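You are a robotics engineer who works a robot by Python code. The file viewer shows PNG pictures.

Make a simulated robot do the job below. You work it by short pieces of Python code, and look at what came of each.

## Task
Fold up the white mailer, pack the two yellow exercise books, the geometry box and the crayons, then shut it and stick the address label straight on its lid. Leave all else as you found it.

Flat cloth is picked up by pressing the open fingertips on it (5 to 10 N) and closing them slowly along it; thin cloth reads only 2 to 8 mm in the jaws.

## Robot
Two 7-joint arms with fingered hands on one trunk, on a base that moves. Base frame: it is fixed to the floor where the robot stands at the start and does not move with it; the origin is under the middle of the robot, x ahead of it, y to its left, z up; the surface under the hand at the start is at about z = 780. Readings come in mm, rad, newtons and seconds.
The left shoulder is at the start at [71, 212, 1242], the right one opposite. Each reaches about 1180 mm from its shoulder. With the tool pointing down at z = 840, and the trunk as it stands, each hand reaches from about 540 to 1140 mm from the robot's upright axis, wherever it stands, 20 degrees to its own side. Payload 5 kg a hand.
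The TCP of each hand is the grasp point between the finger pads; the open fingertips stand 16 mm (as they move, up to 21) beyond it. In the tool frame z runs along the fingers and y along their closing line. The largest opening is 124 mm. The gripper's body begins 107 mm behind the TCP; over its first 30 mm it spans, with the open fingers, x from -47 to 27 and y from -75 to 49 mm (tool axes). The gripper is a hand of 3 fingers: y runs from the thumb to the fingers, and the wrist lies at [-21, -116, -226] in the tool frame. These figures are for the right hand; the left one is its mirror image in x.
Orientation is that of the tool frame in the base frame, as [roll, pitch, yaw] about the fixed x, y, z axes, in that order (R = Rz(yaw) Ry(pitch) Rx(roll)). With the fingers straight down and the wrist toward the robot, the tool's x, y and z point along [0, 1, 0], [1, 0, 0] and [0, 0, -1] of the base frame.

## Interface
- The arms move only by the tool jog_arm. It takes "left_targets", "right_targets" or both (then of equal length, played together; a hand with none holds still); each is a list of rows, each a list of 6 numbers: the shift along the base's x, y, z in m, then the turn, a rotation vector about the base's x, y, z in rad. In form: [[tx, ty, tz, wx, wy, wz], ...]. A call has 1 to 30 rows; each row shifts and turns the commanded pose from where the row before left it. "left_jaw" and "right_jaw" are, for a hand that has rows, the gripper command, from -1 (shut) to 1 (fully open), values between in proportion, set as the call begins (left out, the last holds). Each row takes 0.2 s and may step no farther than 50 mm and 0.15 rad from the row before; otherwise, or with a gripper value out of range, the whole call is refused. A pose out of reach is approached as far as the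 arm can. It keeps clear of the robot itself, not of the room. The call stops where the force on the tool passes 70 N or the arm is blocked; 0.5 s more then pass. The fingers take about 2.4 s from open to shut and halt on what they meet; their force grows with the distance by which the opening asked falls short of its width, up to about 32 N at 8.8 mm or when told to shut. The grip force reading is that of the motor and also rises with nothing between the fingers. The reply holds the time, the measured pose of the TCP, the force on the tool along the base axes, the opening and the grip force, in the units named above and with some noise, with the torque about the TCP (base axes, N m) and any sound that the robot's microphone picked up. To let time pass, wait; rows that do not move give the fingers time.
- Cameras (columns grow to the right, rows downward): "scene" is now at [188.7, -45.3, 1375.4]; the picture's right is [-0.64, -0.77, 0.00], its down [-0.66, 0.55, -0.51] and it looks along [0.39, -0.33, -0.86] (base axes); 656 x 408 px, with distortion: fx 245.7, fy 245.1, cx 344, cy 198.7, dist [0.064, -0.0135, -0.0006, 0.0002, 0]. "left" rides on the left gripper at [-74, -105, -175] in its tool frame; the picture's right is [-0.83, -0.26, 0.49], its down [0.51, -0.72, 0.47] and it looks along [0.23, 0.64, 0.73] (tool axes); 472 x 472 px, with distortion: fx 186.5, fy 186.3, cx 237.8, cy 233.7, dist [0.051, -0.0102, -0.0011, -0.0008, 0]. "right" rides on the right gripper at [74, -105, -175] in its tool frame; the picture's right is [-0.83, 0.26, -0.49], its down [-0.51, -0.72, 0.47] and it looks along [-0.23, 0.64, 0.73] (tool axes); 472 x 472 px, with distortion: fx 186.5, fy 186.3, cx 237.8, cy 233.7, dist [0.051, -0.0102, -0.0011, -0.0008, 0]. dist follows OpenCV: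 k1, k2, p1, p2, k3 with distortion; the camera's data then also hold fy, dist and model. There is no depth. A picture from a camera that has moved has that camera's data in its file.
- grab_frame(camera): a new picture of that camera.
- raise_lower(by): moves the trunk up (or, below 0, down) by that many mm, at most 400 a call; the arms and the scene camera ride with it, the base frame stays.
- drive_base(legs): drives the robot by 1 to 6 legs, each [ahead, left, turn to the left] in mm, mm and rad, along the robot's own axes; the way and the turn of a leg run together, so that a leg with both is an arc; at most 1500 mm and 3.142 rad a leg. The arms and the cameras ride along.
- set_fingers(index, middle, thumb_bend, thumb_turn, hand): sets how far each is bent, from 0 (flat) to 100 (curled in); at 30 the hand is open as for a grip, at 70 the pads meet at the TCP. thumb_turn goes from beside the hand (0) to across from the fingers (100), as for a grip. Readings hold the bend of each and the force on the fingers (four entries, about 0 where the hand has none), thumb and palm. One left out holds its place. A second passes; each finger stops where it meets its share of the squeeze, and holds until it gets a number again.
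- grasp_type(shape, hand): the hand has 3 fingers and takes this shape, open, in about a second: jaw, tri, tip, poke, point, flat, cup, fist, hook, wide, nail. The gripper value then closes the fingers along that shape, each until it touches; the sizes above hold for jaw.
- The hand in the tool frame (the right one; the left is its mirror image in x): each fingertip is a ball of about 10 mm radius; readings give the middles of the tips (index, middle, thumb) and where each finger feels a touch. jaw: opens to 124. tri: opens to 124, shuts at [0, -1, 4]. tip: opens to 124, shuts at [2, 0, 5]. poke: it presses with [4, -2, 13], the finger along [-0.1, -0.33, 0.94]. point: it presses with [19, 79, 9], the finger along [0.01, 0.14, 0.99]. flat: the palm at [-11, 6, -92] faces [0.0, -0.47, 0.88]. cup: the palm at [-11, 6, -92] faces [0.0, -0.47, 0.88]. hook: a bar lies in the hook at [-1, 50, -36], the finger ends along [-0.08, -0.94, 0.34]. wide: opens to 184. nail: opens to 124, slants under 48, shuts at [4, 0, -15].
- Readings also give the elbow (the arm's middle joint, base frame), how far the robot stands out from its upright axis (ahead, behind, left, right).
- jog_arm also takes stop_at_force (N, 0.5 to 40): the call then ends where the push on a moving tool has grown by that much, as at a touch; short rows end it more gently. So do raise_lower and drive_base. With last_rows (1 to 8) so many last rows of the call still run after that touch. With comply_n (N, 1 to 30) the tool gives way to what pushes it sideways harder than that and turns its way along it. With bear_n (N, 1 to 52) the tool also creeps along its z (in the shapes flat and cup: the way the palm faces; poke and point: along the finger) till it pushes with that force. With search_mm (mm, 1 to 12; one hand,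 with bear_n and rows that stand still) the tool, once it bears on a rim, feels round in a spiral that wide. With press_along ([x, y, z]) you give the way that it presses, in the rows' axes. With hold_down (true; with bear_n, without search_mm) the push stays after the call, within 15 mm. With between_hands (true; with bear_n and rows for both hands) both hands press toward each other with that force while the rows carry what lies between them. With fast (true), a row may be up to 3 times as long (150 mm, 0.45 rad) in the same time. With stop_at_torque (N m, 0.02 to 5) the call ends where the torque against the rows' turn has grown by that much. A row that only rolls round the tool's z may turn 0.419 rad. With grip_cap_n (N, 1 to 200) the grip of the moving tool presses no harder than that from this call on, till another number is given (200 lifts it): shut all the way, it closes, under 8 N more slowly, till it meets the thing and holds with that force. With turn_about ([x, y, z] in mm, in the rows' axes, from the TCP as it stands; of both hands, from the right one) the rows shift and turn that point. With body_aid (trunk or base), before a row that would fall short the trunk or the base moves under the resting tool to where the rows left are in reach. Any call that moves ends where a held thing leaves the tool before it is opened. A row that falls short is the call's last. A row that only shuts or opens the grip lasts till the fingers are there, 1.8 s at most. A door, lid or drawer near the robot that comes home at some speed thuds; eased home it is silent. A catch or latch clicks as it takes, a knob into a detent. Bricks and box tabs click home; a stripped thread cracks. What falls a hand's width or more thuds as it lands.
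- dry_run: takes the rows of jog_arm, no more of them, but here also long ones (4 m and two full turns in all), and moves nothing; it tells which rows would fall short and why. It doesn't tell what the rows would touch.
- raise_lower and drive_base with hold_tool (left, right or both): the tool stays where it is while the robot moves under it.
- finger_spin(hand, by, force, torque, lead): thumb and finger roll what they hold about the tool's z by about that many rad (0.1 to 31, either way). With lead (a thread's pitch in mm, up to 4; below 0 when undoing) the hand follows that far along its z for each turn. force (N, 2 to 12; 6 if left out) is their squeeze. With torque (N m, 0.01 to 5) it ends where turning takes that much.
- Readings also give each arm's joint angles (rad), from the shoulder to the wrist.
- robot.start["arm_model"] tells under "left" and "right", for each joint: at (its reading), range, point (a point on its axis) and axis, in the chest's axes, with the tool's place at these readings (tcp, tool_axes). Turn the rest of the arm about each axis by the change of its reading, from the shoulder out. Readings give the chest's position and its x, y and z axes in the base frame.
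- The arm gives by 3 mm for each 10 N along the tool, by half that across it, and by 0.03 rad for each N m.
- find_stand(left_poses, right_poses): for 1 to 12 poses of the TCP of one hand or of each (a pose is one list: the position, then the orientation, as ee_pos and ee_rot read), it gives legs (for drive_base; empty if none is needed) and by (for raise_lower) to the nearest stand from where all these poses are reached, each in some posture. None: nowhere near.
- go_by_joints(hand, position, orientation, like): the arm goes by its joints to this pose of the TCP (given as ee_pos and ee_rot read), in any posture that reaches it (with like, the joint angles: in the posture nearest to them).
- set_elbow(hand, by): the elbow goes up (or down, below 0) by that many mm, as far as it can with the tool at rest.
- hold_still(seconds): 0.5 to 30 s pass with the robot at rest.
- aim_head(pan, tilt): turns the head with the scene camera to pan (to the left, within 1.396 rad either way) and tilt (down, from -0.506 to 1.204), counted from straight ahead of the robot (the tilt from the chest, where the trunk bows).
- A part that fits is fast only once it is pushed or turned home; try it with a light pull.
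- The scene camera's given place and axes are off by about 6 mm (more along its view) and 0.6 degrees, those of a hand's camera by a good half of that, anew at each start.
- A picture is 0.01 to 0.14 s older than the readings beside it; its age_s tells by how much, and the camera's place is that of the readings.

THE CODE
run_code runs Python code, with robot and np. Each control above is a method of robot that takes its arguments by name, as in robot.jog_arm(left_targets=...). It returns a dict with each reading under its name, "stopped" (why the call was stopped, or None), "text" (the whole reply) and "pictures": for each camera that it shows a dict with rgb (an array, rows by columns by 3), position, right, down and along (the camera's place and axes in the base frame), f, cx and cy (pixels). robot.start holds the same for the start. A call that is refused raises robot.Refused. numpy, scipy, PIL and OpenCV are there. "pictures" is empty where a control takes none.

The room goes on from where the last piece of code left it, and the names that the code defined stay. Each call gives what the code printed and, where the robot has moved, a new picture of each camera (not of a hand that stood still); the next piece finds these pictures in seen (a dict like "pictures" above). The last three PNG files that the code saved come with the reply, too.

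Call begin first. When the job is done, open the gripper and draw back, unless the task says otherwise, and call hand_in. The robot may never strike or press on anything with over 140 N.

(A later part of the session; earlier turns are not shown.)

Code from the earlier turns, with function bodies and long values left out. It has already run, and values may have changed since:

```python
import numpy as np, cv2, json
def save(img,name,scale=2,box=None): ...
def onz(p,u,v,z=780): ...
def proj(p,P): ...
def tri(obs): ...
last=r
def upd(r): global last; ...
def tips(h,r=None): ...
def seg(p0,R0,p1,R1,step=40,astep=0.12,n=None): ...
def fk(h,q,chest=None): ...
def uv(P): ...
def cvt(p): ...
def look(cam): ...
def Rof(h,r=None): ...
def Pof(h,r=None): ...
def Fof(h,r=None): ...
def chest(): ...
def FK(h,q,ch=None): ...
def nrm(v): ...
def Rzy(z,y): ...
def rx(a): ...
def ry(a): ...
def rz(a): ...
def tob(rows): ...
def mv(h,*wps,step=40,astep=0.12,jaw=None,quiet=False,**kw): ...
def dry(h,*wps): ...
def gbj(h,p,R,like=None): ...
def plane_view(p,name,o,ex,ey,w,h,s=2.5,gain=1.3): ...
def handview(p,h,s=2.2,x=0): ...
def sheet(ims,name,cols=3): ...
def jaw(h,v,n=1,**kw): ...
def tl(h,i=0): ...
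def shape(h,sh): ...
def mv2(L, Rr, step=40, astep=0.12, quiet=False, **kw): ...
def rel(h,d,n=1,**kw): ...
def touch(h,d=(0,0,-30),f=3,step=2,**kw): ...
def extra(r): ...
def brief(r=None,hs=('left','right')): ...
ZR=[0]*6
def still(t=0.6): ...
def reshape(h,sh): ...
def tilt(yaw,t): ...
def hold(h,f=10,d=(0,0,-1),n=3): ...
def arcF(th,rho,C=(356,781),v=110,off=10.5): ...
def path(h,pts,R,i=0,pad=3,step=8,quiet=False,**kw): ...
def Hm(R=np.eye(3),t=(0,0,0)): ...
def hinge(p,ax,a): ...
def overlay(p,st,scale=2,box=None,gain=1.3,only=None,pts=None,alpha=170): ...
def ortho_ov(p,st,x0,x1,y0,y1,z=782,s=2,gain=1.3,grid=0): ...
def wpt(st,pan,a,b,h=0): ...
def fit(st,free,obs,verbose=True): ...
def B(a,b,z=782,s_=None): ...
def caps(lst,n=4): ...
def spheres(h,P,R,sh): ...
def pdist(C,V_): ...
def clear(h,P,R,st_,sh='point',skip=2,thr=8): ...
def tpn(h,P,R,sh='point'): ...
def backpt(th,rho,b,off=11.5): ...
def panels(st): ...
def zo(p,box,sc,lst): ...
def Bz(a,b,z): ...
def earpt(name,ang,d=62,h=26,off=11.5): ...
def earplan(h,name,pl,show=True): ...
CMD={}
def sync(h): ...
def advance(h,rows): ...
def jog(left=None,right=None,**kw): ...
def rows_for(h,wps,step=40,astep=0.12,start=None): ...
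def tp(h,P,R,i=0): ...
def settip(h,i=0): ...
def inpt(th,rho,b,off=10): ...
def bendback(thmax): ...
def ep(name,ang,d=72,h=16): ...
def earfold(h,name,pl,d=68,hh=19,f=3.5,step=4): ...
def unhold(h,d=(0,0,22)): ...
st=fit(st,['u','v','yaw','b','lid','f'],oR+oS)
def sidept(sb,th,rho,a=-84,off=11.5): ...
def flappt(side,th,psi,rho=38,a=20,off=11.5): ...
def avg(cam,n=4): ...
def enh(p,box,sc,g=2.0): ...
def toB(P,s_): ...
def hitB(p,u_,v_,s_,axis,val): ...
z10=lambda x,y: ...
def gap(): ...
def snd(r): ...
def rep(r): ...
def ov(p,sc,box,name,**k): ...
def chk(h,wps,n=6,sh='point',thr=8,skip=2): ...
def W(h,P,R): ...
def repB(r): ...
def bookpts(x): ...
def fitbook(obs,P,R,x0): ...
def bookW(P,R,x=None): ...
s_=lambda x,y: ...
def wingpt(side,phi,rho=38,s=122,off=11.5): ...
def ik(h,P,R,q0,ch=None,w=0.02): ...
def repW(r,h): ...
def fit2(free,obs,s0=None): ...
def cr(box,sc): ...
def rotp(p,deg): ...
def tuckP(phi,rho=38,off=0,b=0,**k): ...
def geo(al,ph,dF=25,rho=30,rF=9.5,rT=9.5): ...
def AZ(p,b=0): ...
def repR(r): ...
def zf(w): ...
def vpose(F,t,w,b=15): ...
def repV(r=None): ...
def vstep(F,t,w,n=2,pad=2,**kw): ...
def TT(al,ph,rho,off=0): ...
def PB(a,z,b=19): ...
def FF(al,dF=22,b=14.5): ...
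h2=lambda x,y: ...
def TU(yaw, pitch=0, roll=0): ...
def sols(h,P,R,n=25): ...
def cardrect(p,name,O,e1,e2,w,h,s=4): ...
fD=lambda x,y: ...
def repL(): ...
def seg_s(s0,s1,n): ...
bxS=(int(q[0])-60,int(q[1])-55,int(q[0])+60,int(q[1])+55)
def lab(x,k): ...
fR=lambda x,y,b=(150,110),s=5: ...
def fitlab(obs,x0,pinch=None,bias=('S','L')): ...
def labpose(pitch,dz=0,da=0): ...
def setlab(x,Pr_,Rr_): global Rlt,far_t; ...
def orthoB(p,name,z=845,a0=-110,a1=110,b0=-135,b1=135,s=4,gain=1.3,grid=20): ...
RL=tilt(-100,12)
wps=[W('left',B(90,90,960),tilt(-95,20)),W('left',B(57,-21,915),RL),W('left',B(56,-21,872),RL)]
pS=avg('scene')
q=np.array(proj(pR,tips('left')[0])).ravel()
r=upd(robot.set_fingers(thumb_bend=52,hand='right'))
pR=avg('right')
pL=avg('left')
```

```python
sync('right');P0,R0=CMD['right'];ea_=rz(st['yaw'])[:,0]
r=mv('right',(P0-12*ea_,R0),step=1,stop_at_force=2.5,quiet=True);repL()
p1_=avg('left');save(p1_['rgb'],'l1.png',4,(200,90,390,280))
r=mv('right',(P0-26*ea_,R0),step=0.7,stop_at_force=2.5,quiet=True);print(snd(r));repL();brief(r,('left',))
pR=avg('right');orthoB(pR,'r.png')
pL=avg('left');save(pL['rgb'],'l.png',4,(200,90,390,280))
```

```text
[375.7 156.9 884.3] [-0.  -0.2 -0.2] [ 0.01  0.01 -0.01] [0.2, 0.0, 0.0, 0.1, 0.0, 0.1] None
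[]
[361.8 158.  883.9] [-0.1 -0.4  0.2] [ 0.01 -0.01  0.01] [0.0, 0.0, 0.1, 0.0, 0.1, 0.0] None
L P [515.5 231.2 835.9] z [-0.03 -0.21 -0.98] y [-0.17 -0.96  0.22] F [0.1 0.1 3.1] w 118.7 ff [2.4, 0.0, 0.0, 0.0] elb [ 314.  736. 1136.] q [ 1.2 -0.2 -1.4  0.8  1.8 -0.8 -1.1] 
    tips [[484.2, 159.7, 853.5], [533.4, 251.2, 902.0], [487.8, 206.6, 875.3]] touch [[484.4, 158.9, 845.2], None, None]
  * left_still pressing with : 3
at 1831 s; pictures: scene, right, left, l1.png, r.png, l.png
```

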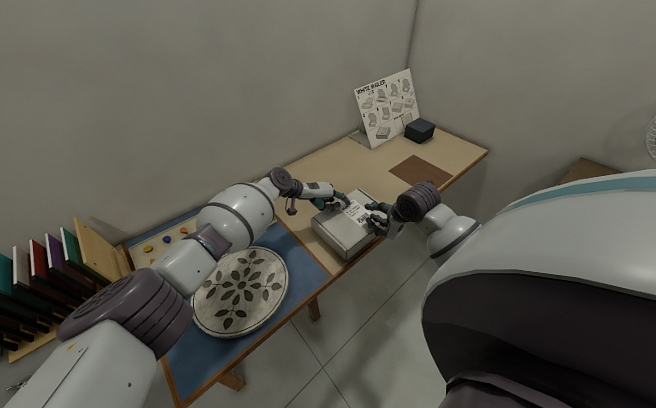

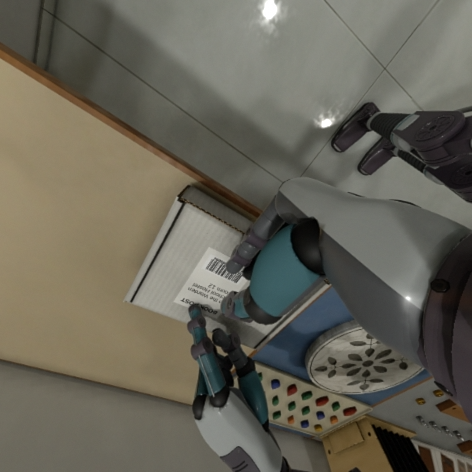

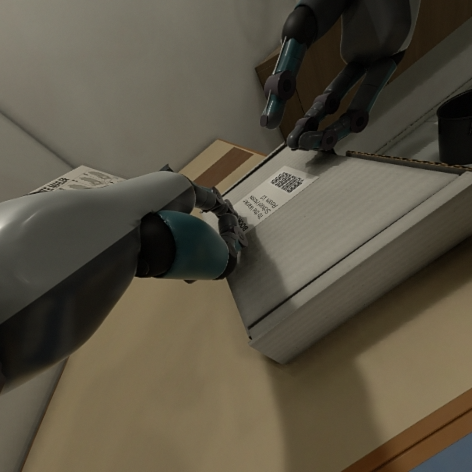

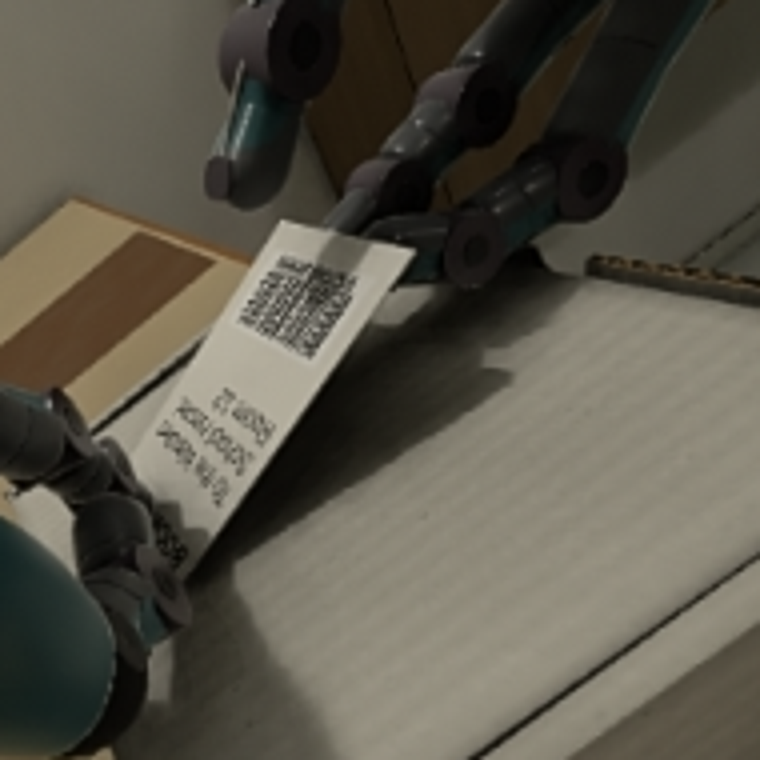

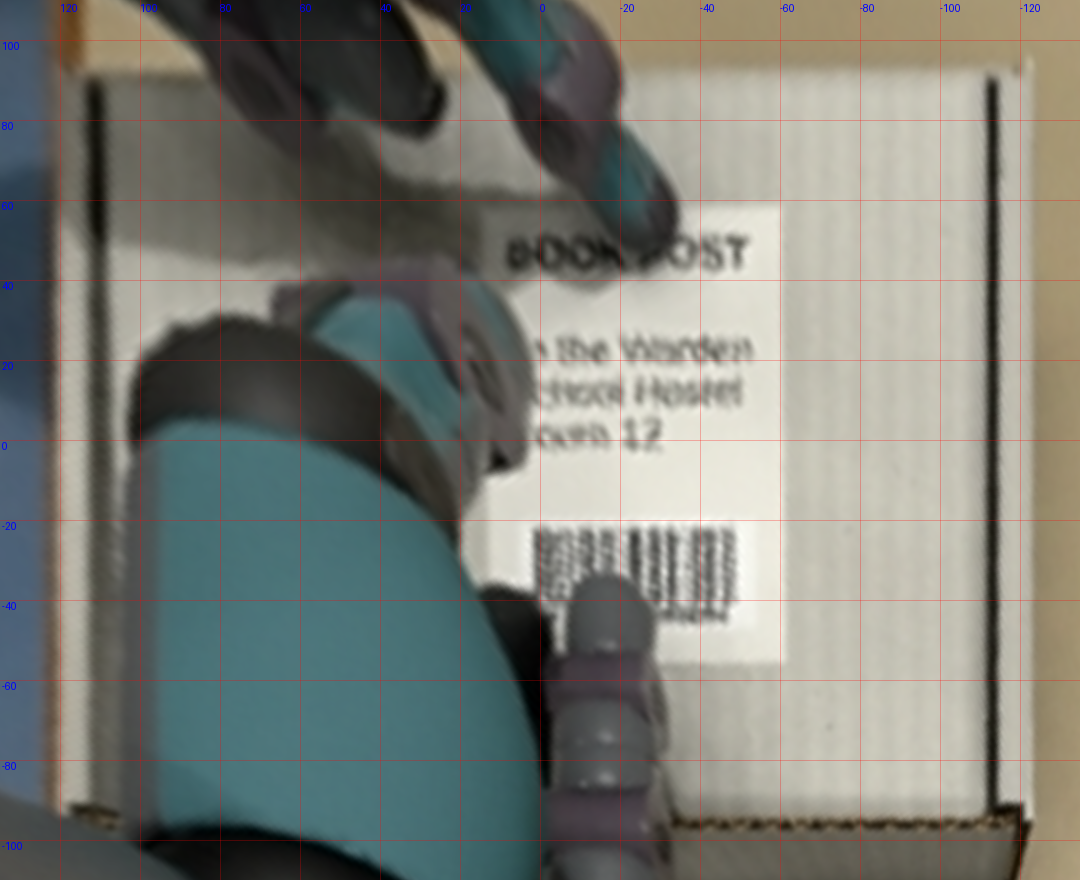

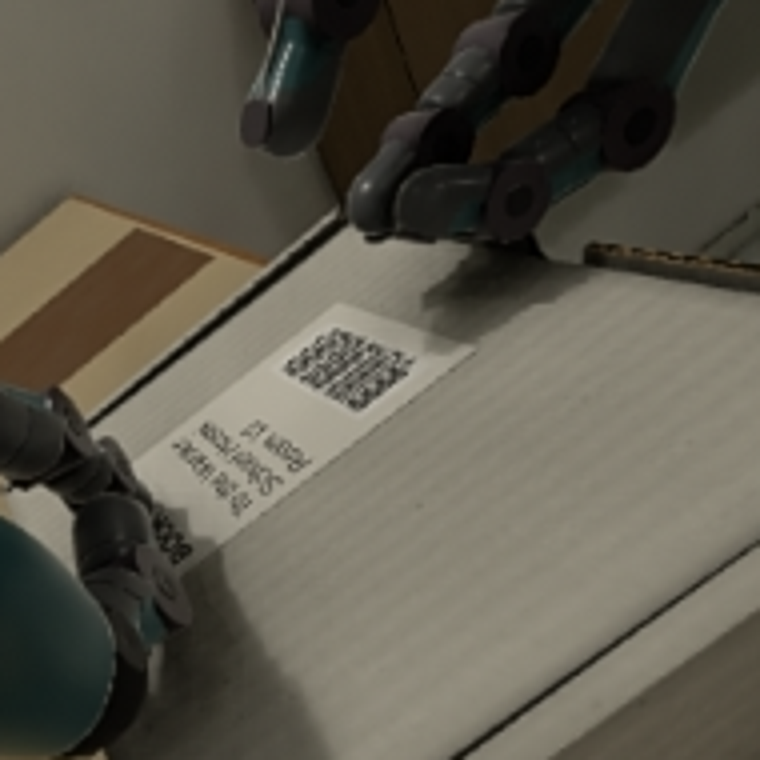

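```python
sync('right');P0,R0=CMD['right']
r=mv('right',(P0+[-10,0,30],R0),step=5,stop_at_force=3,quiet=True)
r=mv('right',((380,40,990),TU(1,20)),step=20,astep=0.05,stop_at_force=4)
r=hold('left',8);r=still(1.0);print(snd(r),r['left_mean force'],toB(tips('left')[0],st).round(1))
unhold('left',(0,0,14));settip('left',0)
def pressat(a,b,f=8):
    sync('left')
    r=path('left',[B(a,b,863)],RL,step=12,pad=2,stop_at_force=3,quiet=True)
    r=path('left',[B(a,b,855)],RL,step=3,pad=0,stop_at_force=2,quiet=True)
    r=jog(left=[ZR]*7,bear_n=f,press_along=[0,0,-1]);s_=snd(r)
    print((a,b),toB(tips('left')[0],st).round(1),Fof('left').round(1),r['stopped'],s_)
    rel('left',(0,0,14),3);still(0.5);sync('left')
pressat(2,-22)
pS=avg('scene');orthoB(pS,'s.png');pL=avg('left');save(pL['rgb'],'l.png',4,(200,90,390,280))
```

```text
R P [380.6  40.3 989.3] z [ 0.94  0.02 -0.34] y [-0.34 -0.   -0.94] F [0.4 0.9 0.3] w 29.4 ff [0.0, 0.1, 0.1, 0.1] elb [-196.  136. 1008.] q [-0.2  0.6  0.6  2.1 -2.3  1.4 -0.1] 
    tips [[383.8, 33.2, 982.7], [381.2, 55.5, 981.1], [397.8, 44.0, 1024.1]] 
  * left_still pressing with : 3
L P [516.9 231.4 834.9] z [-0.04 -0.22 -0.97] y [-0.17 -0.96  0.23] F [0.3 1.  5.6] w 119.0 ff [5.1, 0.0, 0.1, 0.1] elb [ 314.  733. 1134.] q [ 1.2 -0.2 -1.4  0.8  1.8 -0.8 -1.1] 
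    tips [[485.3, 160.7, 853.0], [534.8, 252.1, 900.7], [489.2, 207.2, 874.6]] touch [[484.8, 159.7, 846.5], None, None]
  * left_still pressing with : 8
[] [0.18, 1.11, 6.37] [ 54.4 -21.8  70.8]
(2, -22) [ -0.  -22.2  69. ] [ 2.   2.8 10.2] None []
at 1850 s; pictures: scene, right, left, s.png, l.png
```

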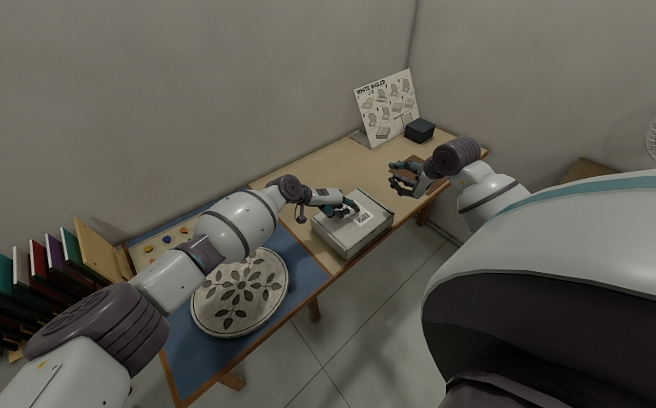

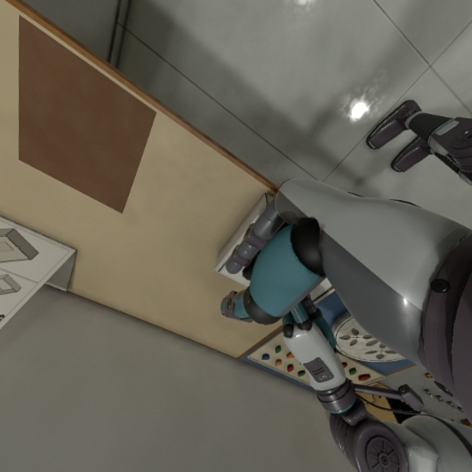

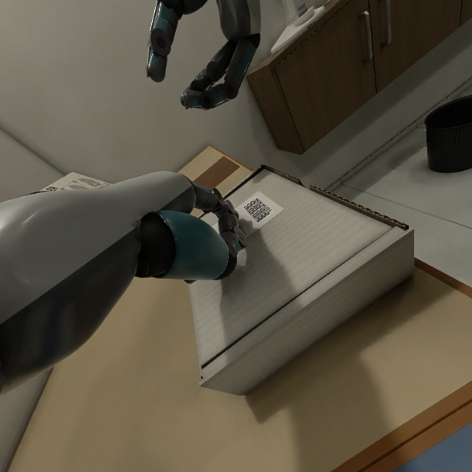

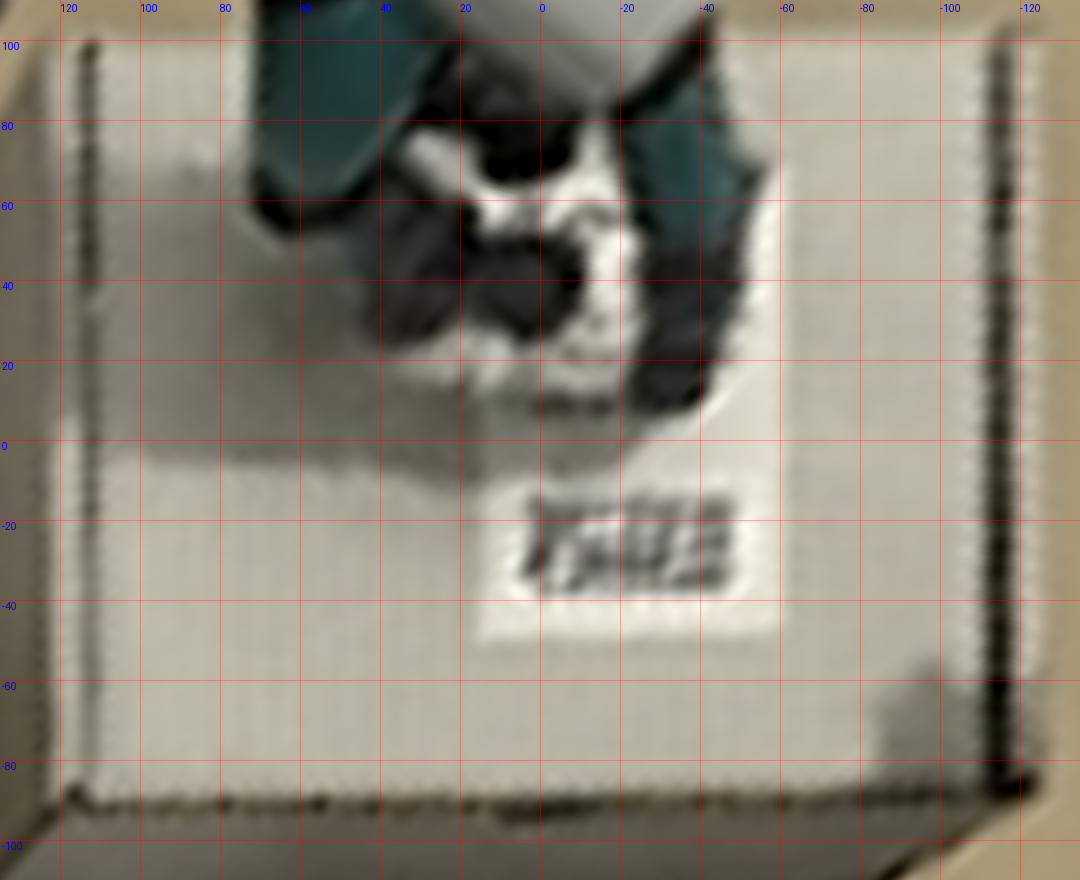

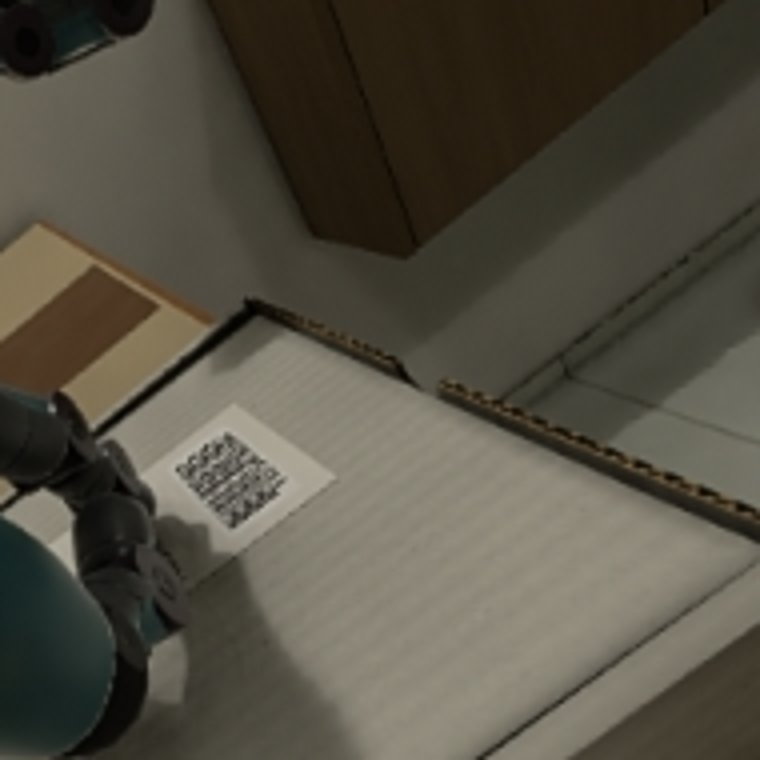

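```python
for a,b in[(50,5),(50,-49),(26,-22),(2,-49),(-44,-49),(-44,-22),(-44,5),(2,5),(-22,-22)]:
    pressat(a,b,7)
r=path('left',[B(0,-10,900)],RL,step=10,stop_at_force=3,quiet=True)
pL=avg('left');save(pL['rgb'],'l.png',3,(172,90,472,390))
```

```text
(50, 5) [49.5  4.3 69.8] [-0.2  0.5  5.8] None []
(50, -49) [ 50.5 -49.9  70.7] [0.3 0.4 6.2] None []
(26, -22) [ 24.5 -24.1  70.7] [1.  1.2 6.2] None []
(2, -49) [  2.5 -49.7  69. ] [0.  0.8 5.8] None []
(-44, -49) [-43.3 -47.9  68.3] [1.1 0.4 5.7] None []
(-44, -22) [-44.1 -22.2  68.5] [1.6 0.9 6.1] None []
(-44, 5) [-45.    3.4  67.4] [0.5 2.3 5.5] None []
(2, 5) [ 3.2  5.1 68.7] [1.  2.4 7. ] None []
(-22, -22) [-20.6 -22.1  67.3] [0.4 1.  6.7] None []
at 1912 s; pictures: scene, left, l.png
```

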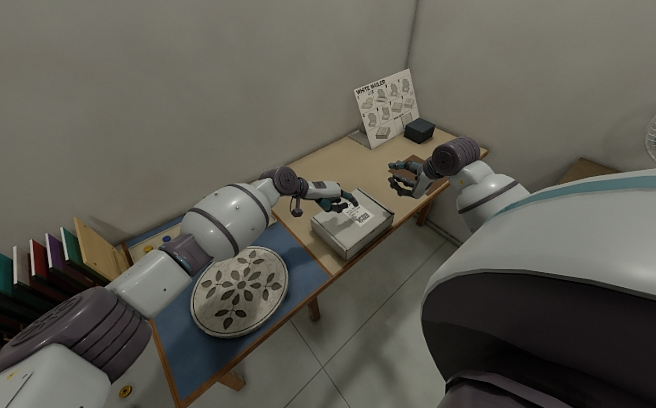

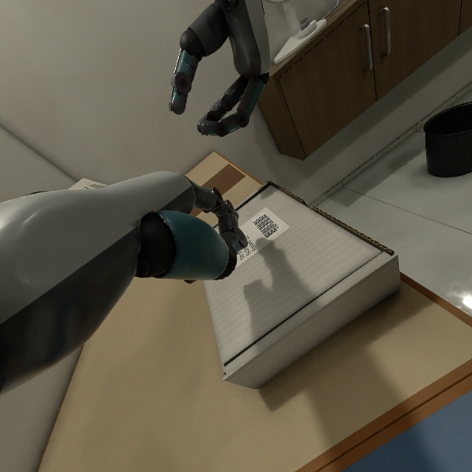

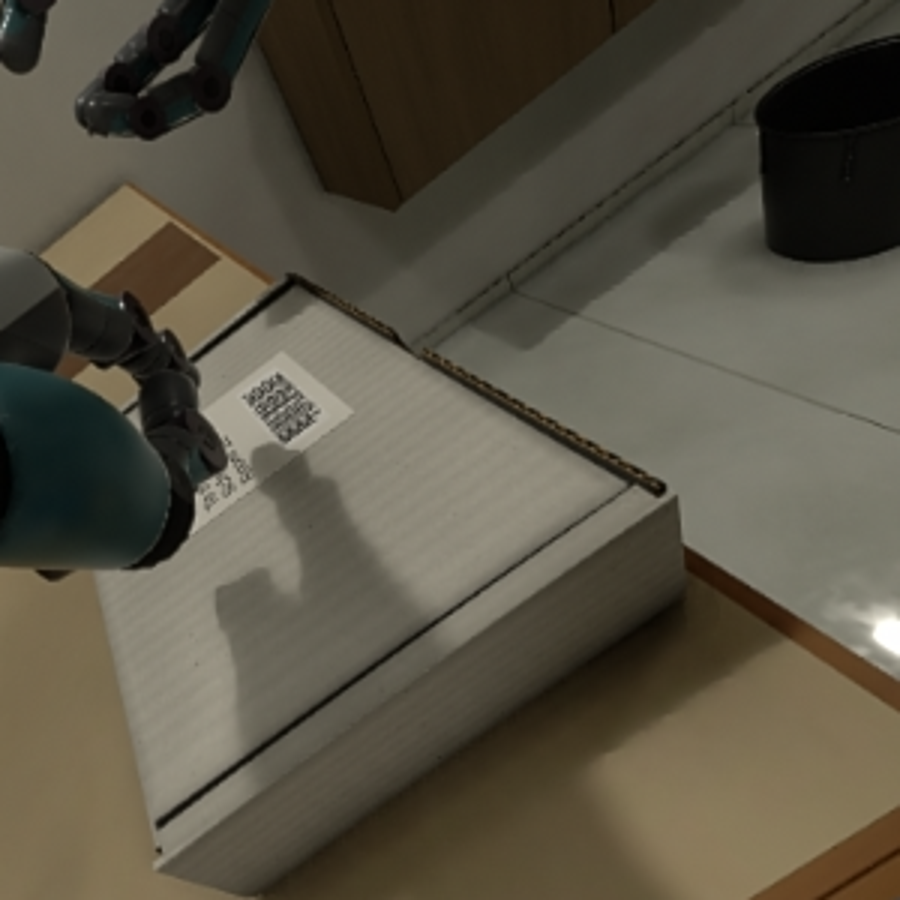

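```python
def view_pose():
    return W('left',B(0,-10,900),RL)
pA_=avg('scene')
RL2=tilt(-100,20)
sync('left')
r=path('left',[B(-10,-22,863)],RL2,step=8,pad=2,stop_at_force=3,quiet=True)
r=path('left',[B(-10,-22,853.5)],RL2,step=2,pad=0,stop_at_force=2,quiet=True)
r=jog(left=[ZR]*5,bear_n=2.5,press_along=[0,0,-1]);print(toB(tips('left')[0],st).round(1),Fof('left').round(1))
for k in range(3):
    r=jog(left=[list(ea_*0.001)+[0,0,0]]*5,bear_n=2.5,press_along=[0,0,-1]);print(toB(tips('left')[0],st).round(1),Fof('left').round(1),r['stopped'])
rel('left',(0,0,14),3);still(0.5);sync('left')
r=path('left',[B(20,20,930),B(110,200,975)],[RL2,tilt(-90,28)],step=15,stop_at_force=4,quiet=True)
# right hand back over the box for a close look
sync('right');r=mv('right',((350,190,940),TU(1,22)),step=20,astep=0.05,stop_at_force=4,quiet=True);still(0.8)
pR=avg('right');pS=avg('scene');orthoB(pR,'r.png');orthoB(pS,'s.png')
```

```text
[-12.3 -21.7  71.2] [-0.  -0.2  2.8]
[ -6.7 -22.2  70.3] [-1.6  0.9  3.7] None
[  0.1 -21.8  68.7] [-1.3  0.1  3.3] None
[  5.  -22.1  69.8] [0.1 0.6 1.7] None
at 1943 s; pictures: scene, right, left, r.png, s.png
```

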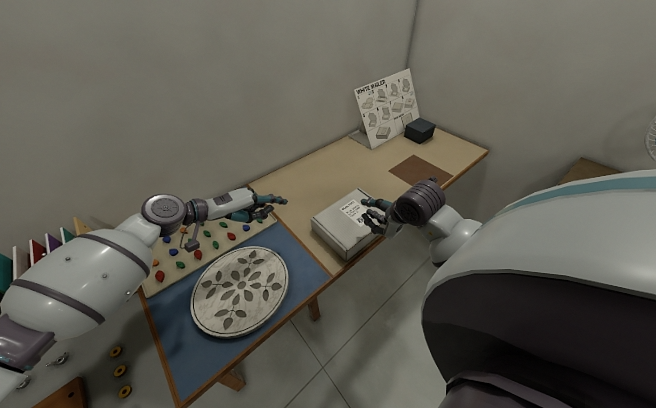

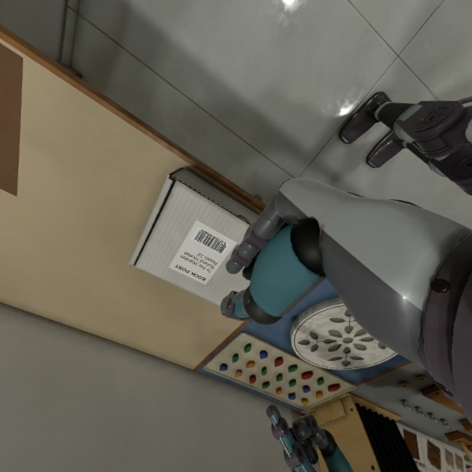

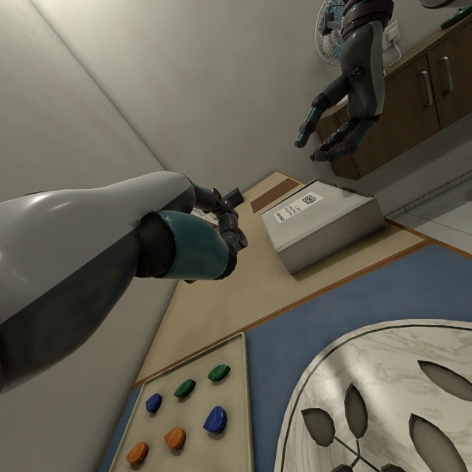

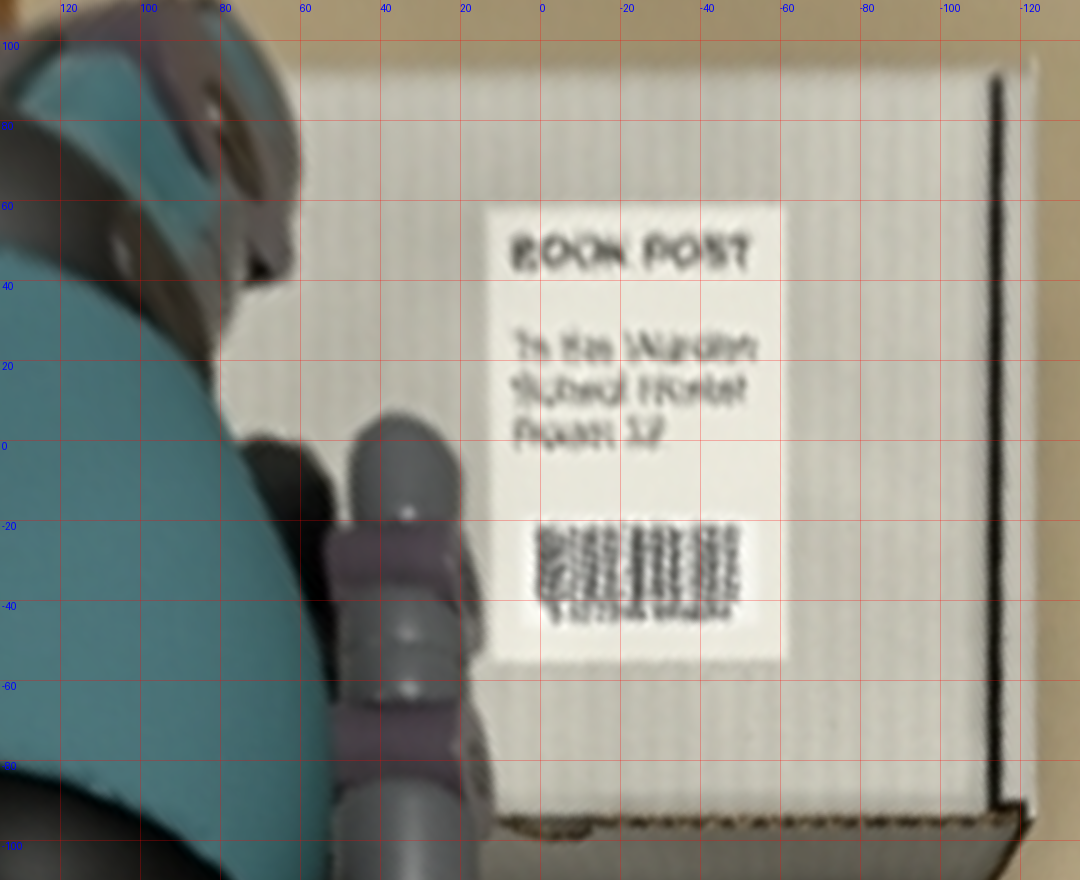

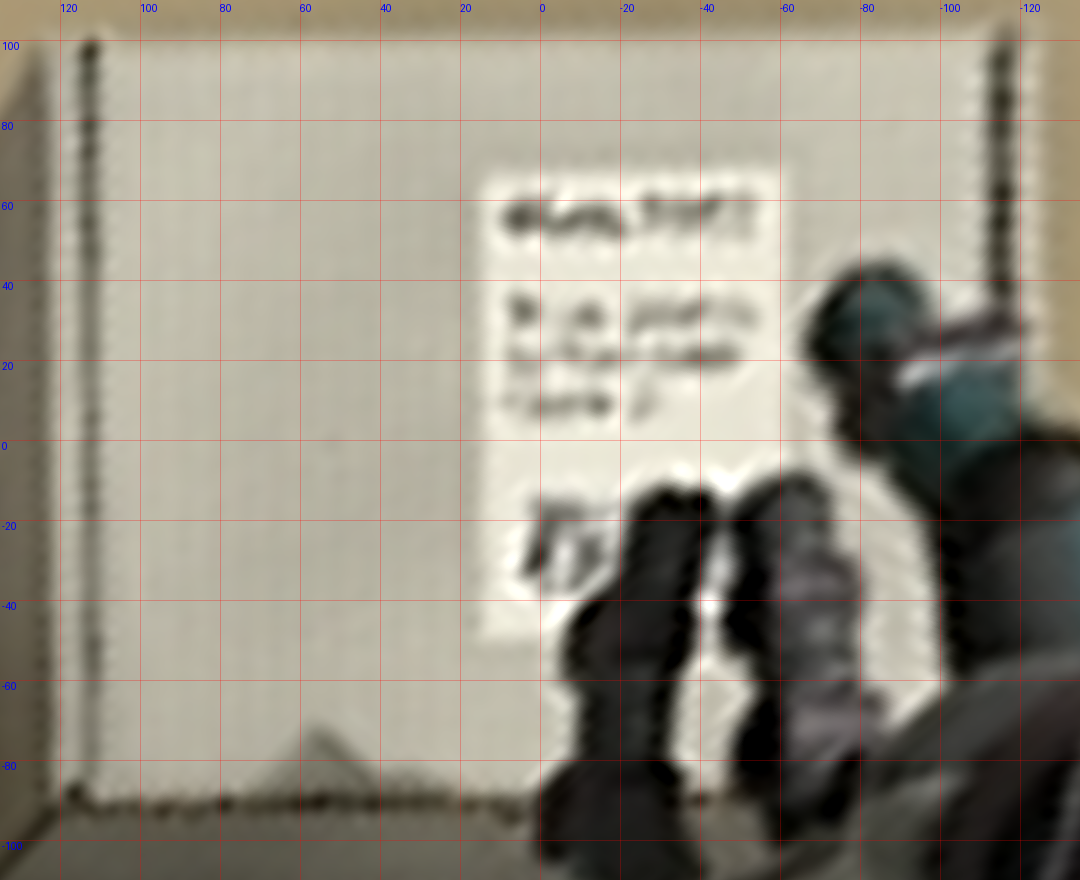

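```python
sync('right');sync('left')
r=mv('right',((350,150,1020),TU(1,15)),((360,-20,1060),TU(0,10)),step=20,astep=0.05,stop_at_force=5)
PL_,RL_=CMD['left']
r=mv('left',(PL_+[-40,40,110],RL_),step=20,stop_at_force=5)
r=upd(robot.grasp_type(shape='jaw',hand='left'))
r=jog(left=[ZR]*10,right=[ZR]*10,left_jaw=1,right_jaw=1);brief(r,('left','right'))
r=still(5);print(snd(r))
pS=avg('scene');save(pS['rgb'],'s.png',3.5,(230,50,510,290))
r=upd(robot.aim_head(pan=-1.39,tilt=0.45));p=avg('scene');save(p['rgb'],'f.png',1.5)
r=upd(robot.aim_head(pan=-0.3,tilt=0.8))
```

```text
R P [ 358.2  -19.4 1059.9] z [ 0.98  0.   -0.18] y [-0.18 -0.   -0.98] F [0.4 0.4 0.4] w 29.6 ff [0.0, 0.1, 0.0, 0.0] elb [-218.  133. 1013.] q [-0.3  0.6  0.8  2.1 -2.1  1.4 -0.2] 
    tips [[362.3, -26.6, 1054.0], [360.4, -4.3, 1051.9], [369.2, -15.9, 1097.1]] 
L P [ 511.1  493.8 1048.7] z [ 0.01 -0.47 -0.88] y [-0.   -0.88  0.47] F [-0.4  0.4 -0.2] w 0.3 ff [0.0, 0.0, 0.0, 0.1] elb [ 294. 1074. 1194.] q [ 1.3  0.6 -1.3  1.7  1.9 -0.7 -0.9] 
    tips [[492.5, 425.0, 1084.5], [525.1, 533.3, 1106.4], [488.0, 476.2, 1094.4]] 
L P [ 511.2  493.5 1048.9] z [ 0.01 -0.47 -0.88] y [-0.   -0.88  0.47] F [0.1 0.  0. ] w 116.8 ff [0.0, 0.1, 0.0, 0.1] elb [ 294. 1074. 1194.] q [ 1.3  0.6 -1.3  1.7  1.9 -0.7 -0.9] 
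    tips [[503.5, 429.1, 1078.0], [526.1, 427.5, 1077.8], [511.9, 556.4, 1013.5]] 
R P [ 358.2  -19.3 1059.5] z [ 0.98  0.   -0.18] y [-0.18 -0.   -0.98] F [ 0.1 -0.   0. ] w 116.5 ff [0.0, 0.0, 0.0, 0.0] elb [-218.  134. 1017.] q [-0.3  0.6  0.8  2.1 -2.1  1.4 -0.2] 
    tips [[348.8, -28.8, 989.0], [349.6, -3.6, 988.9], [372.8, -18.6, 1130.0]] 
[]
at 1977 s; pictures: scene, right, left, s.png, f.png
```

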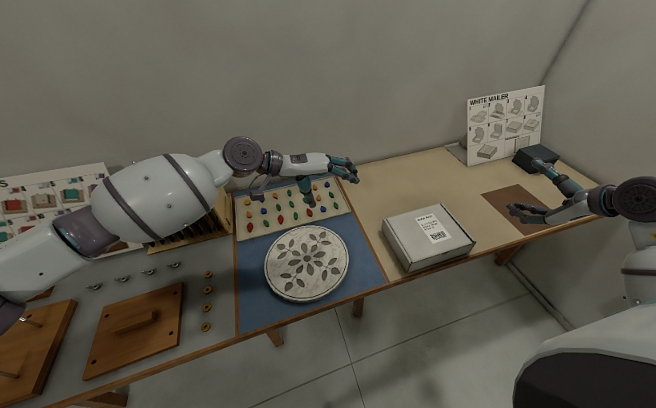

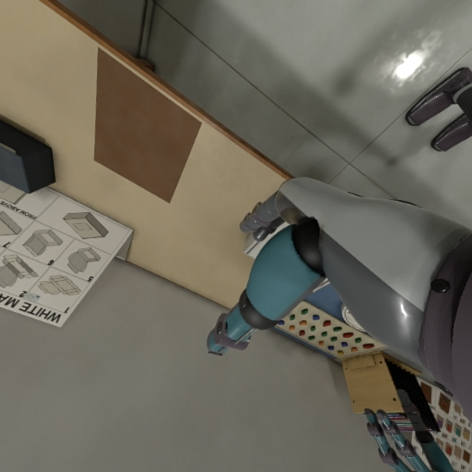

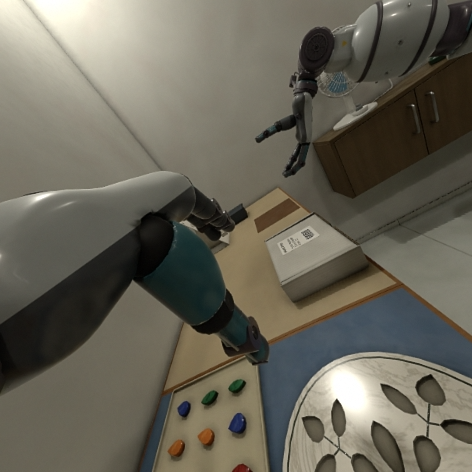

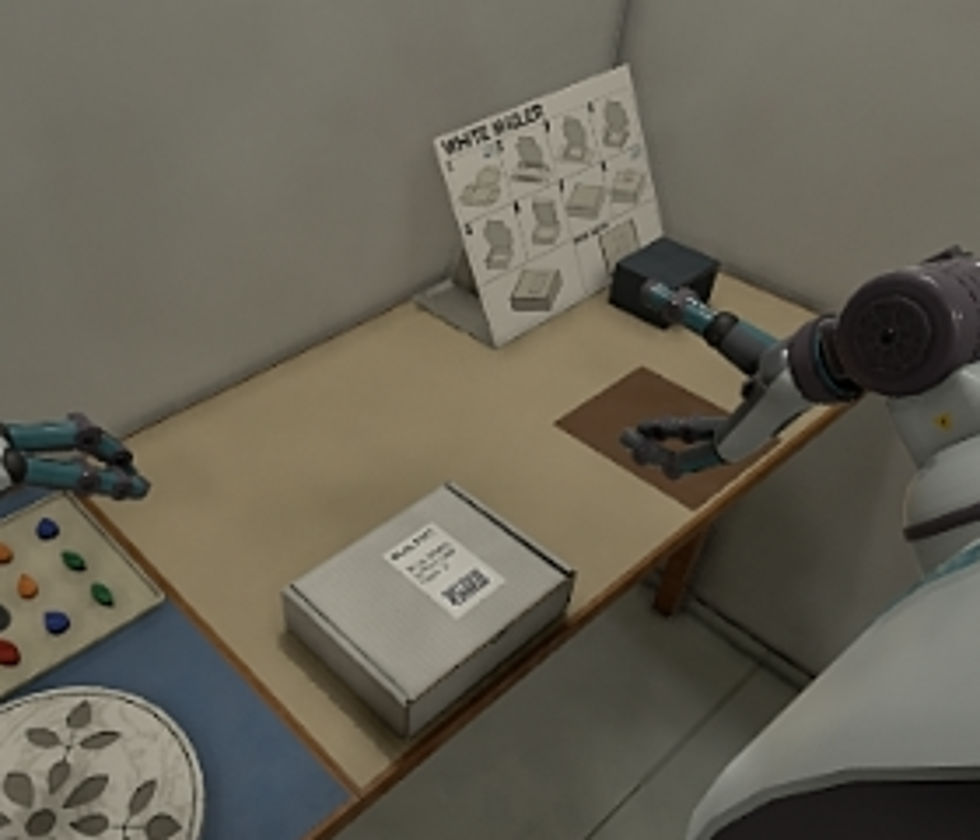

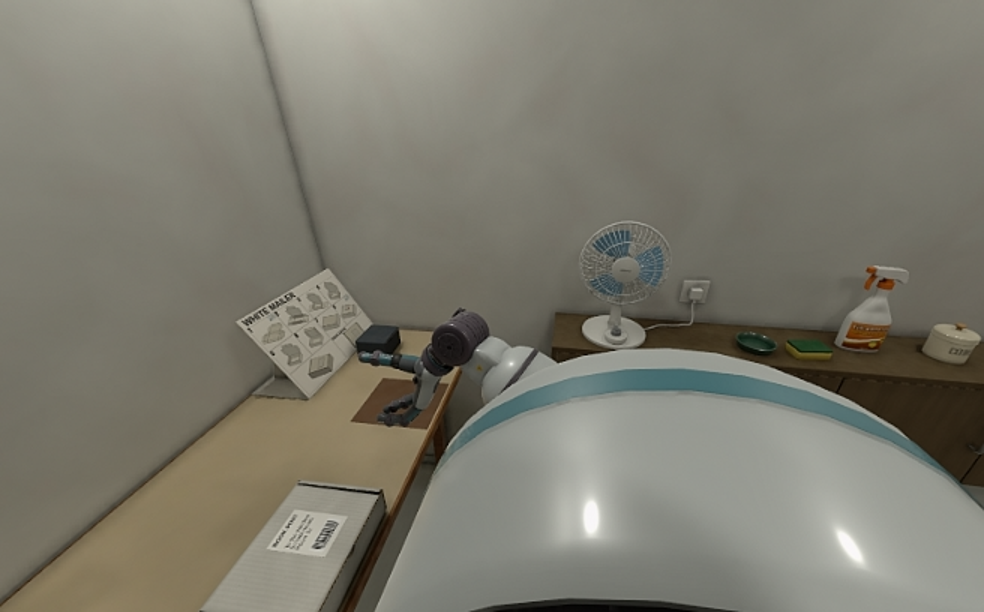

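Request:
hand_in()

```text
Handed in.
```

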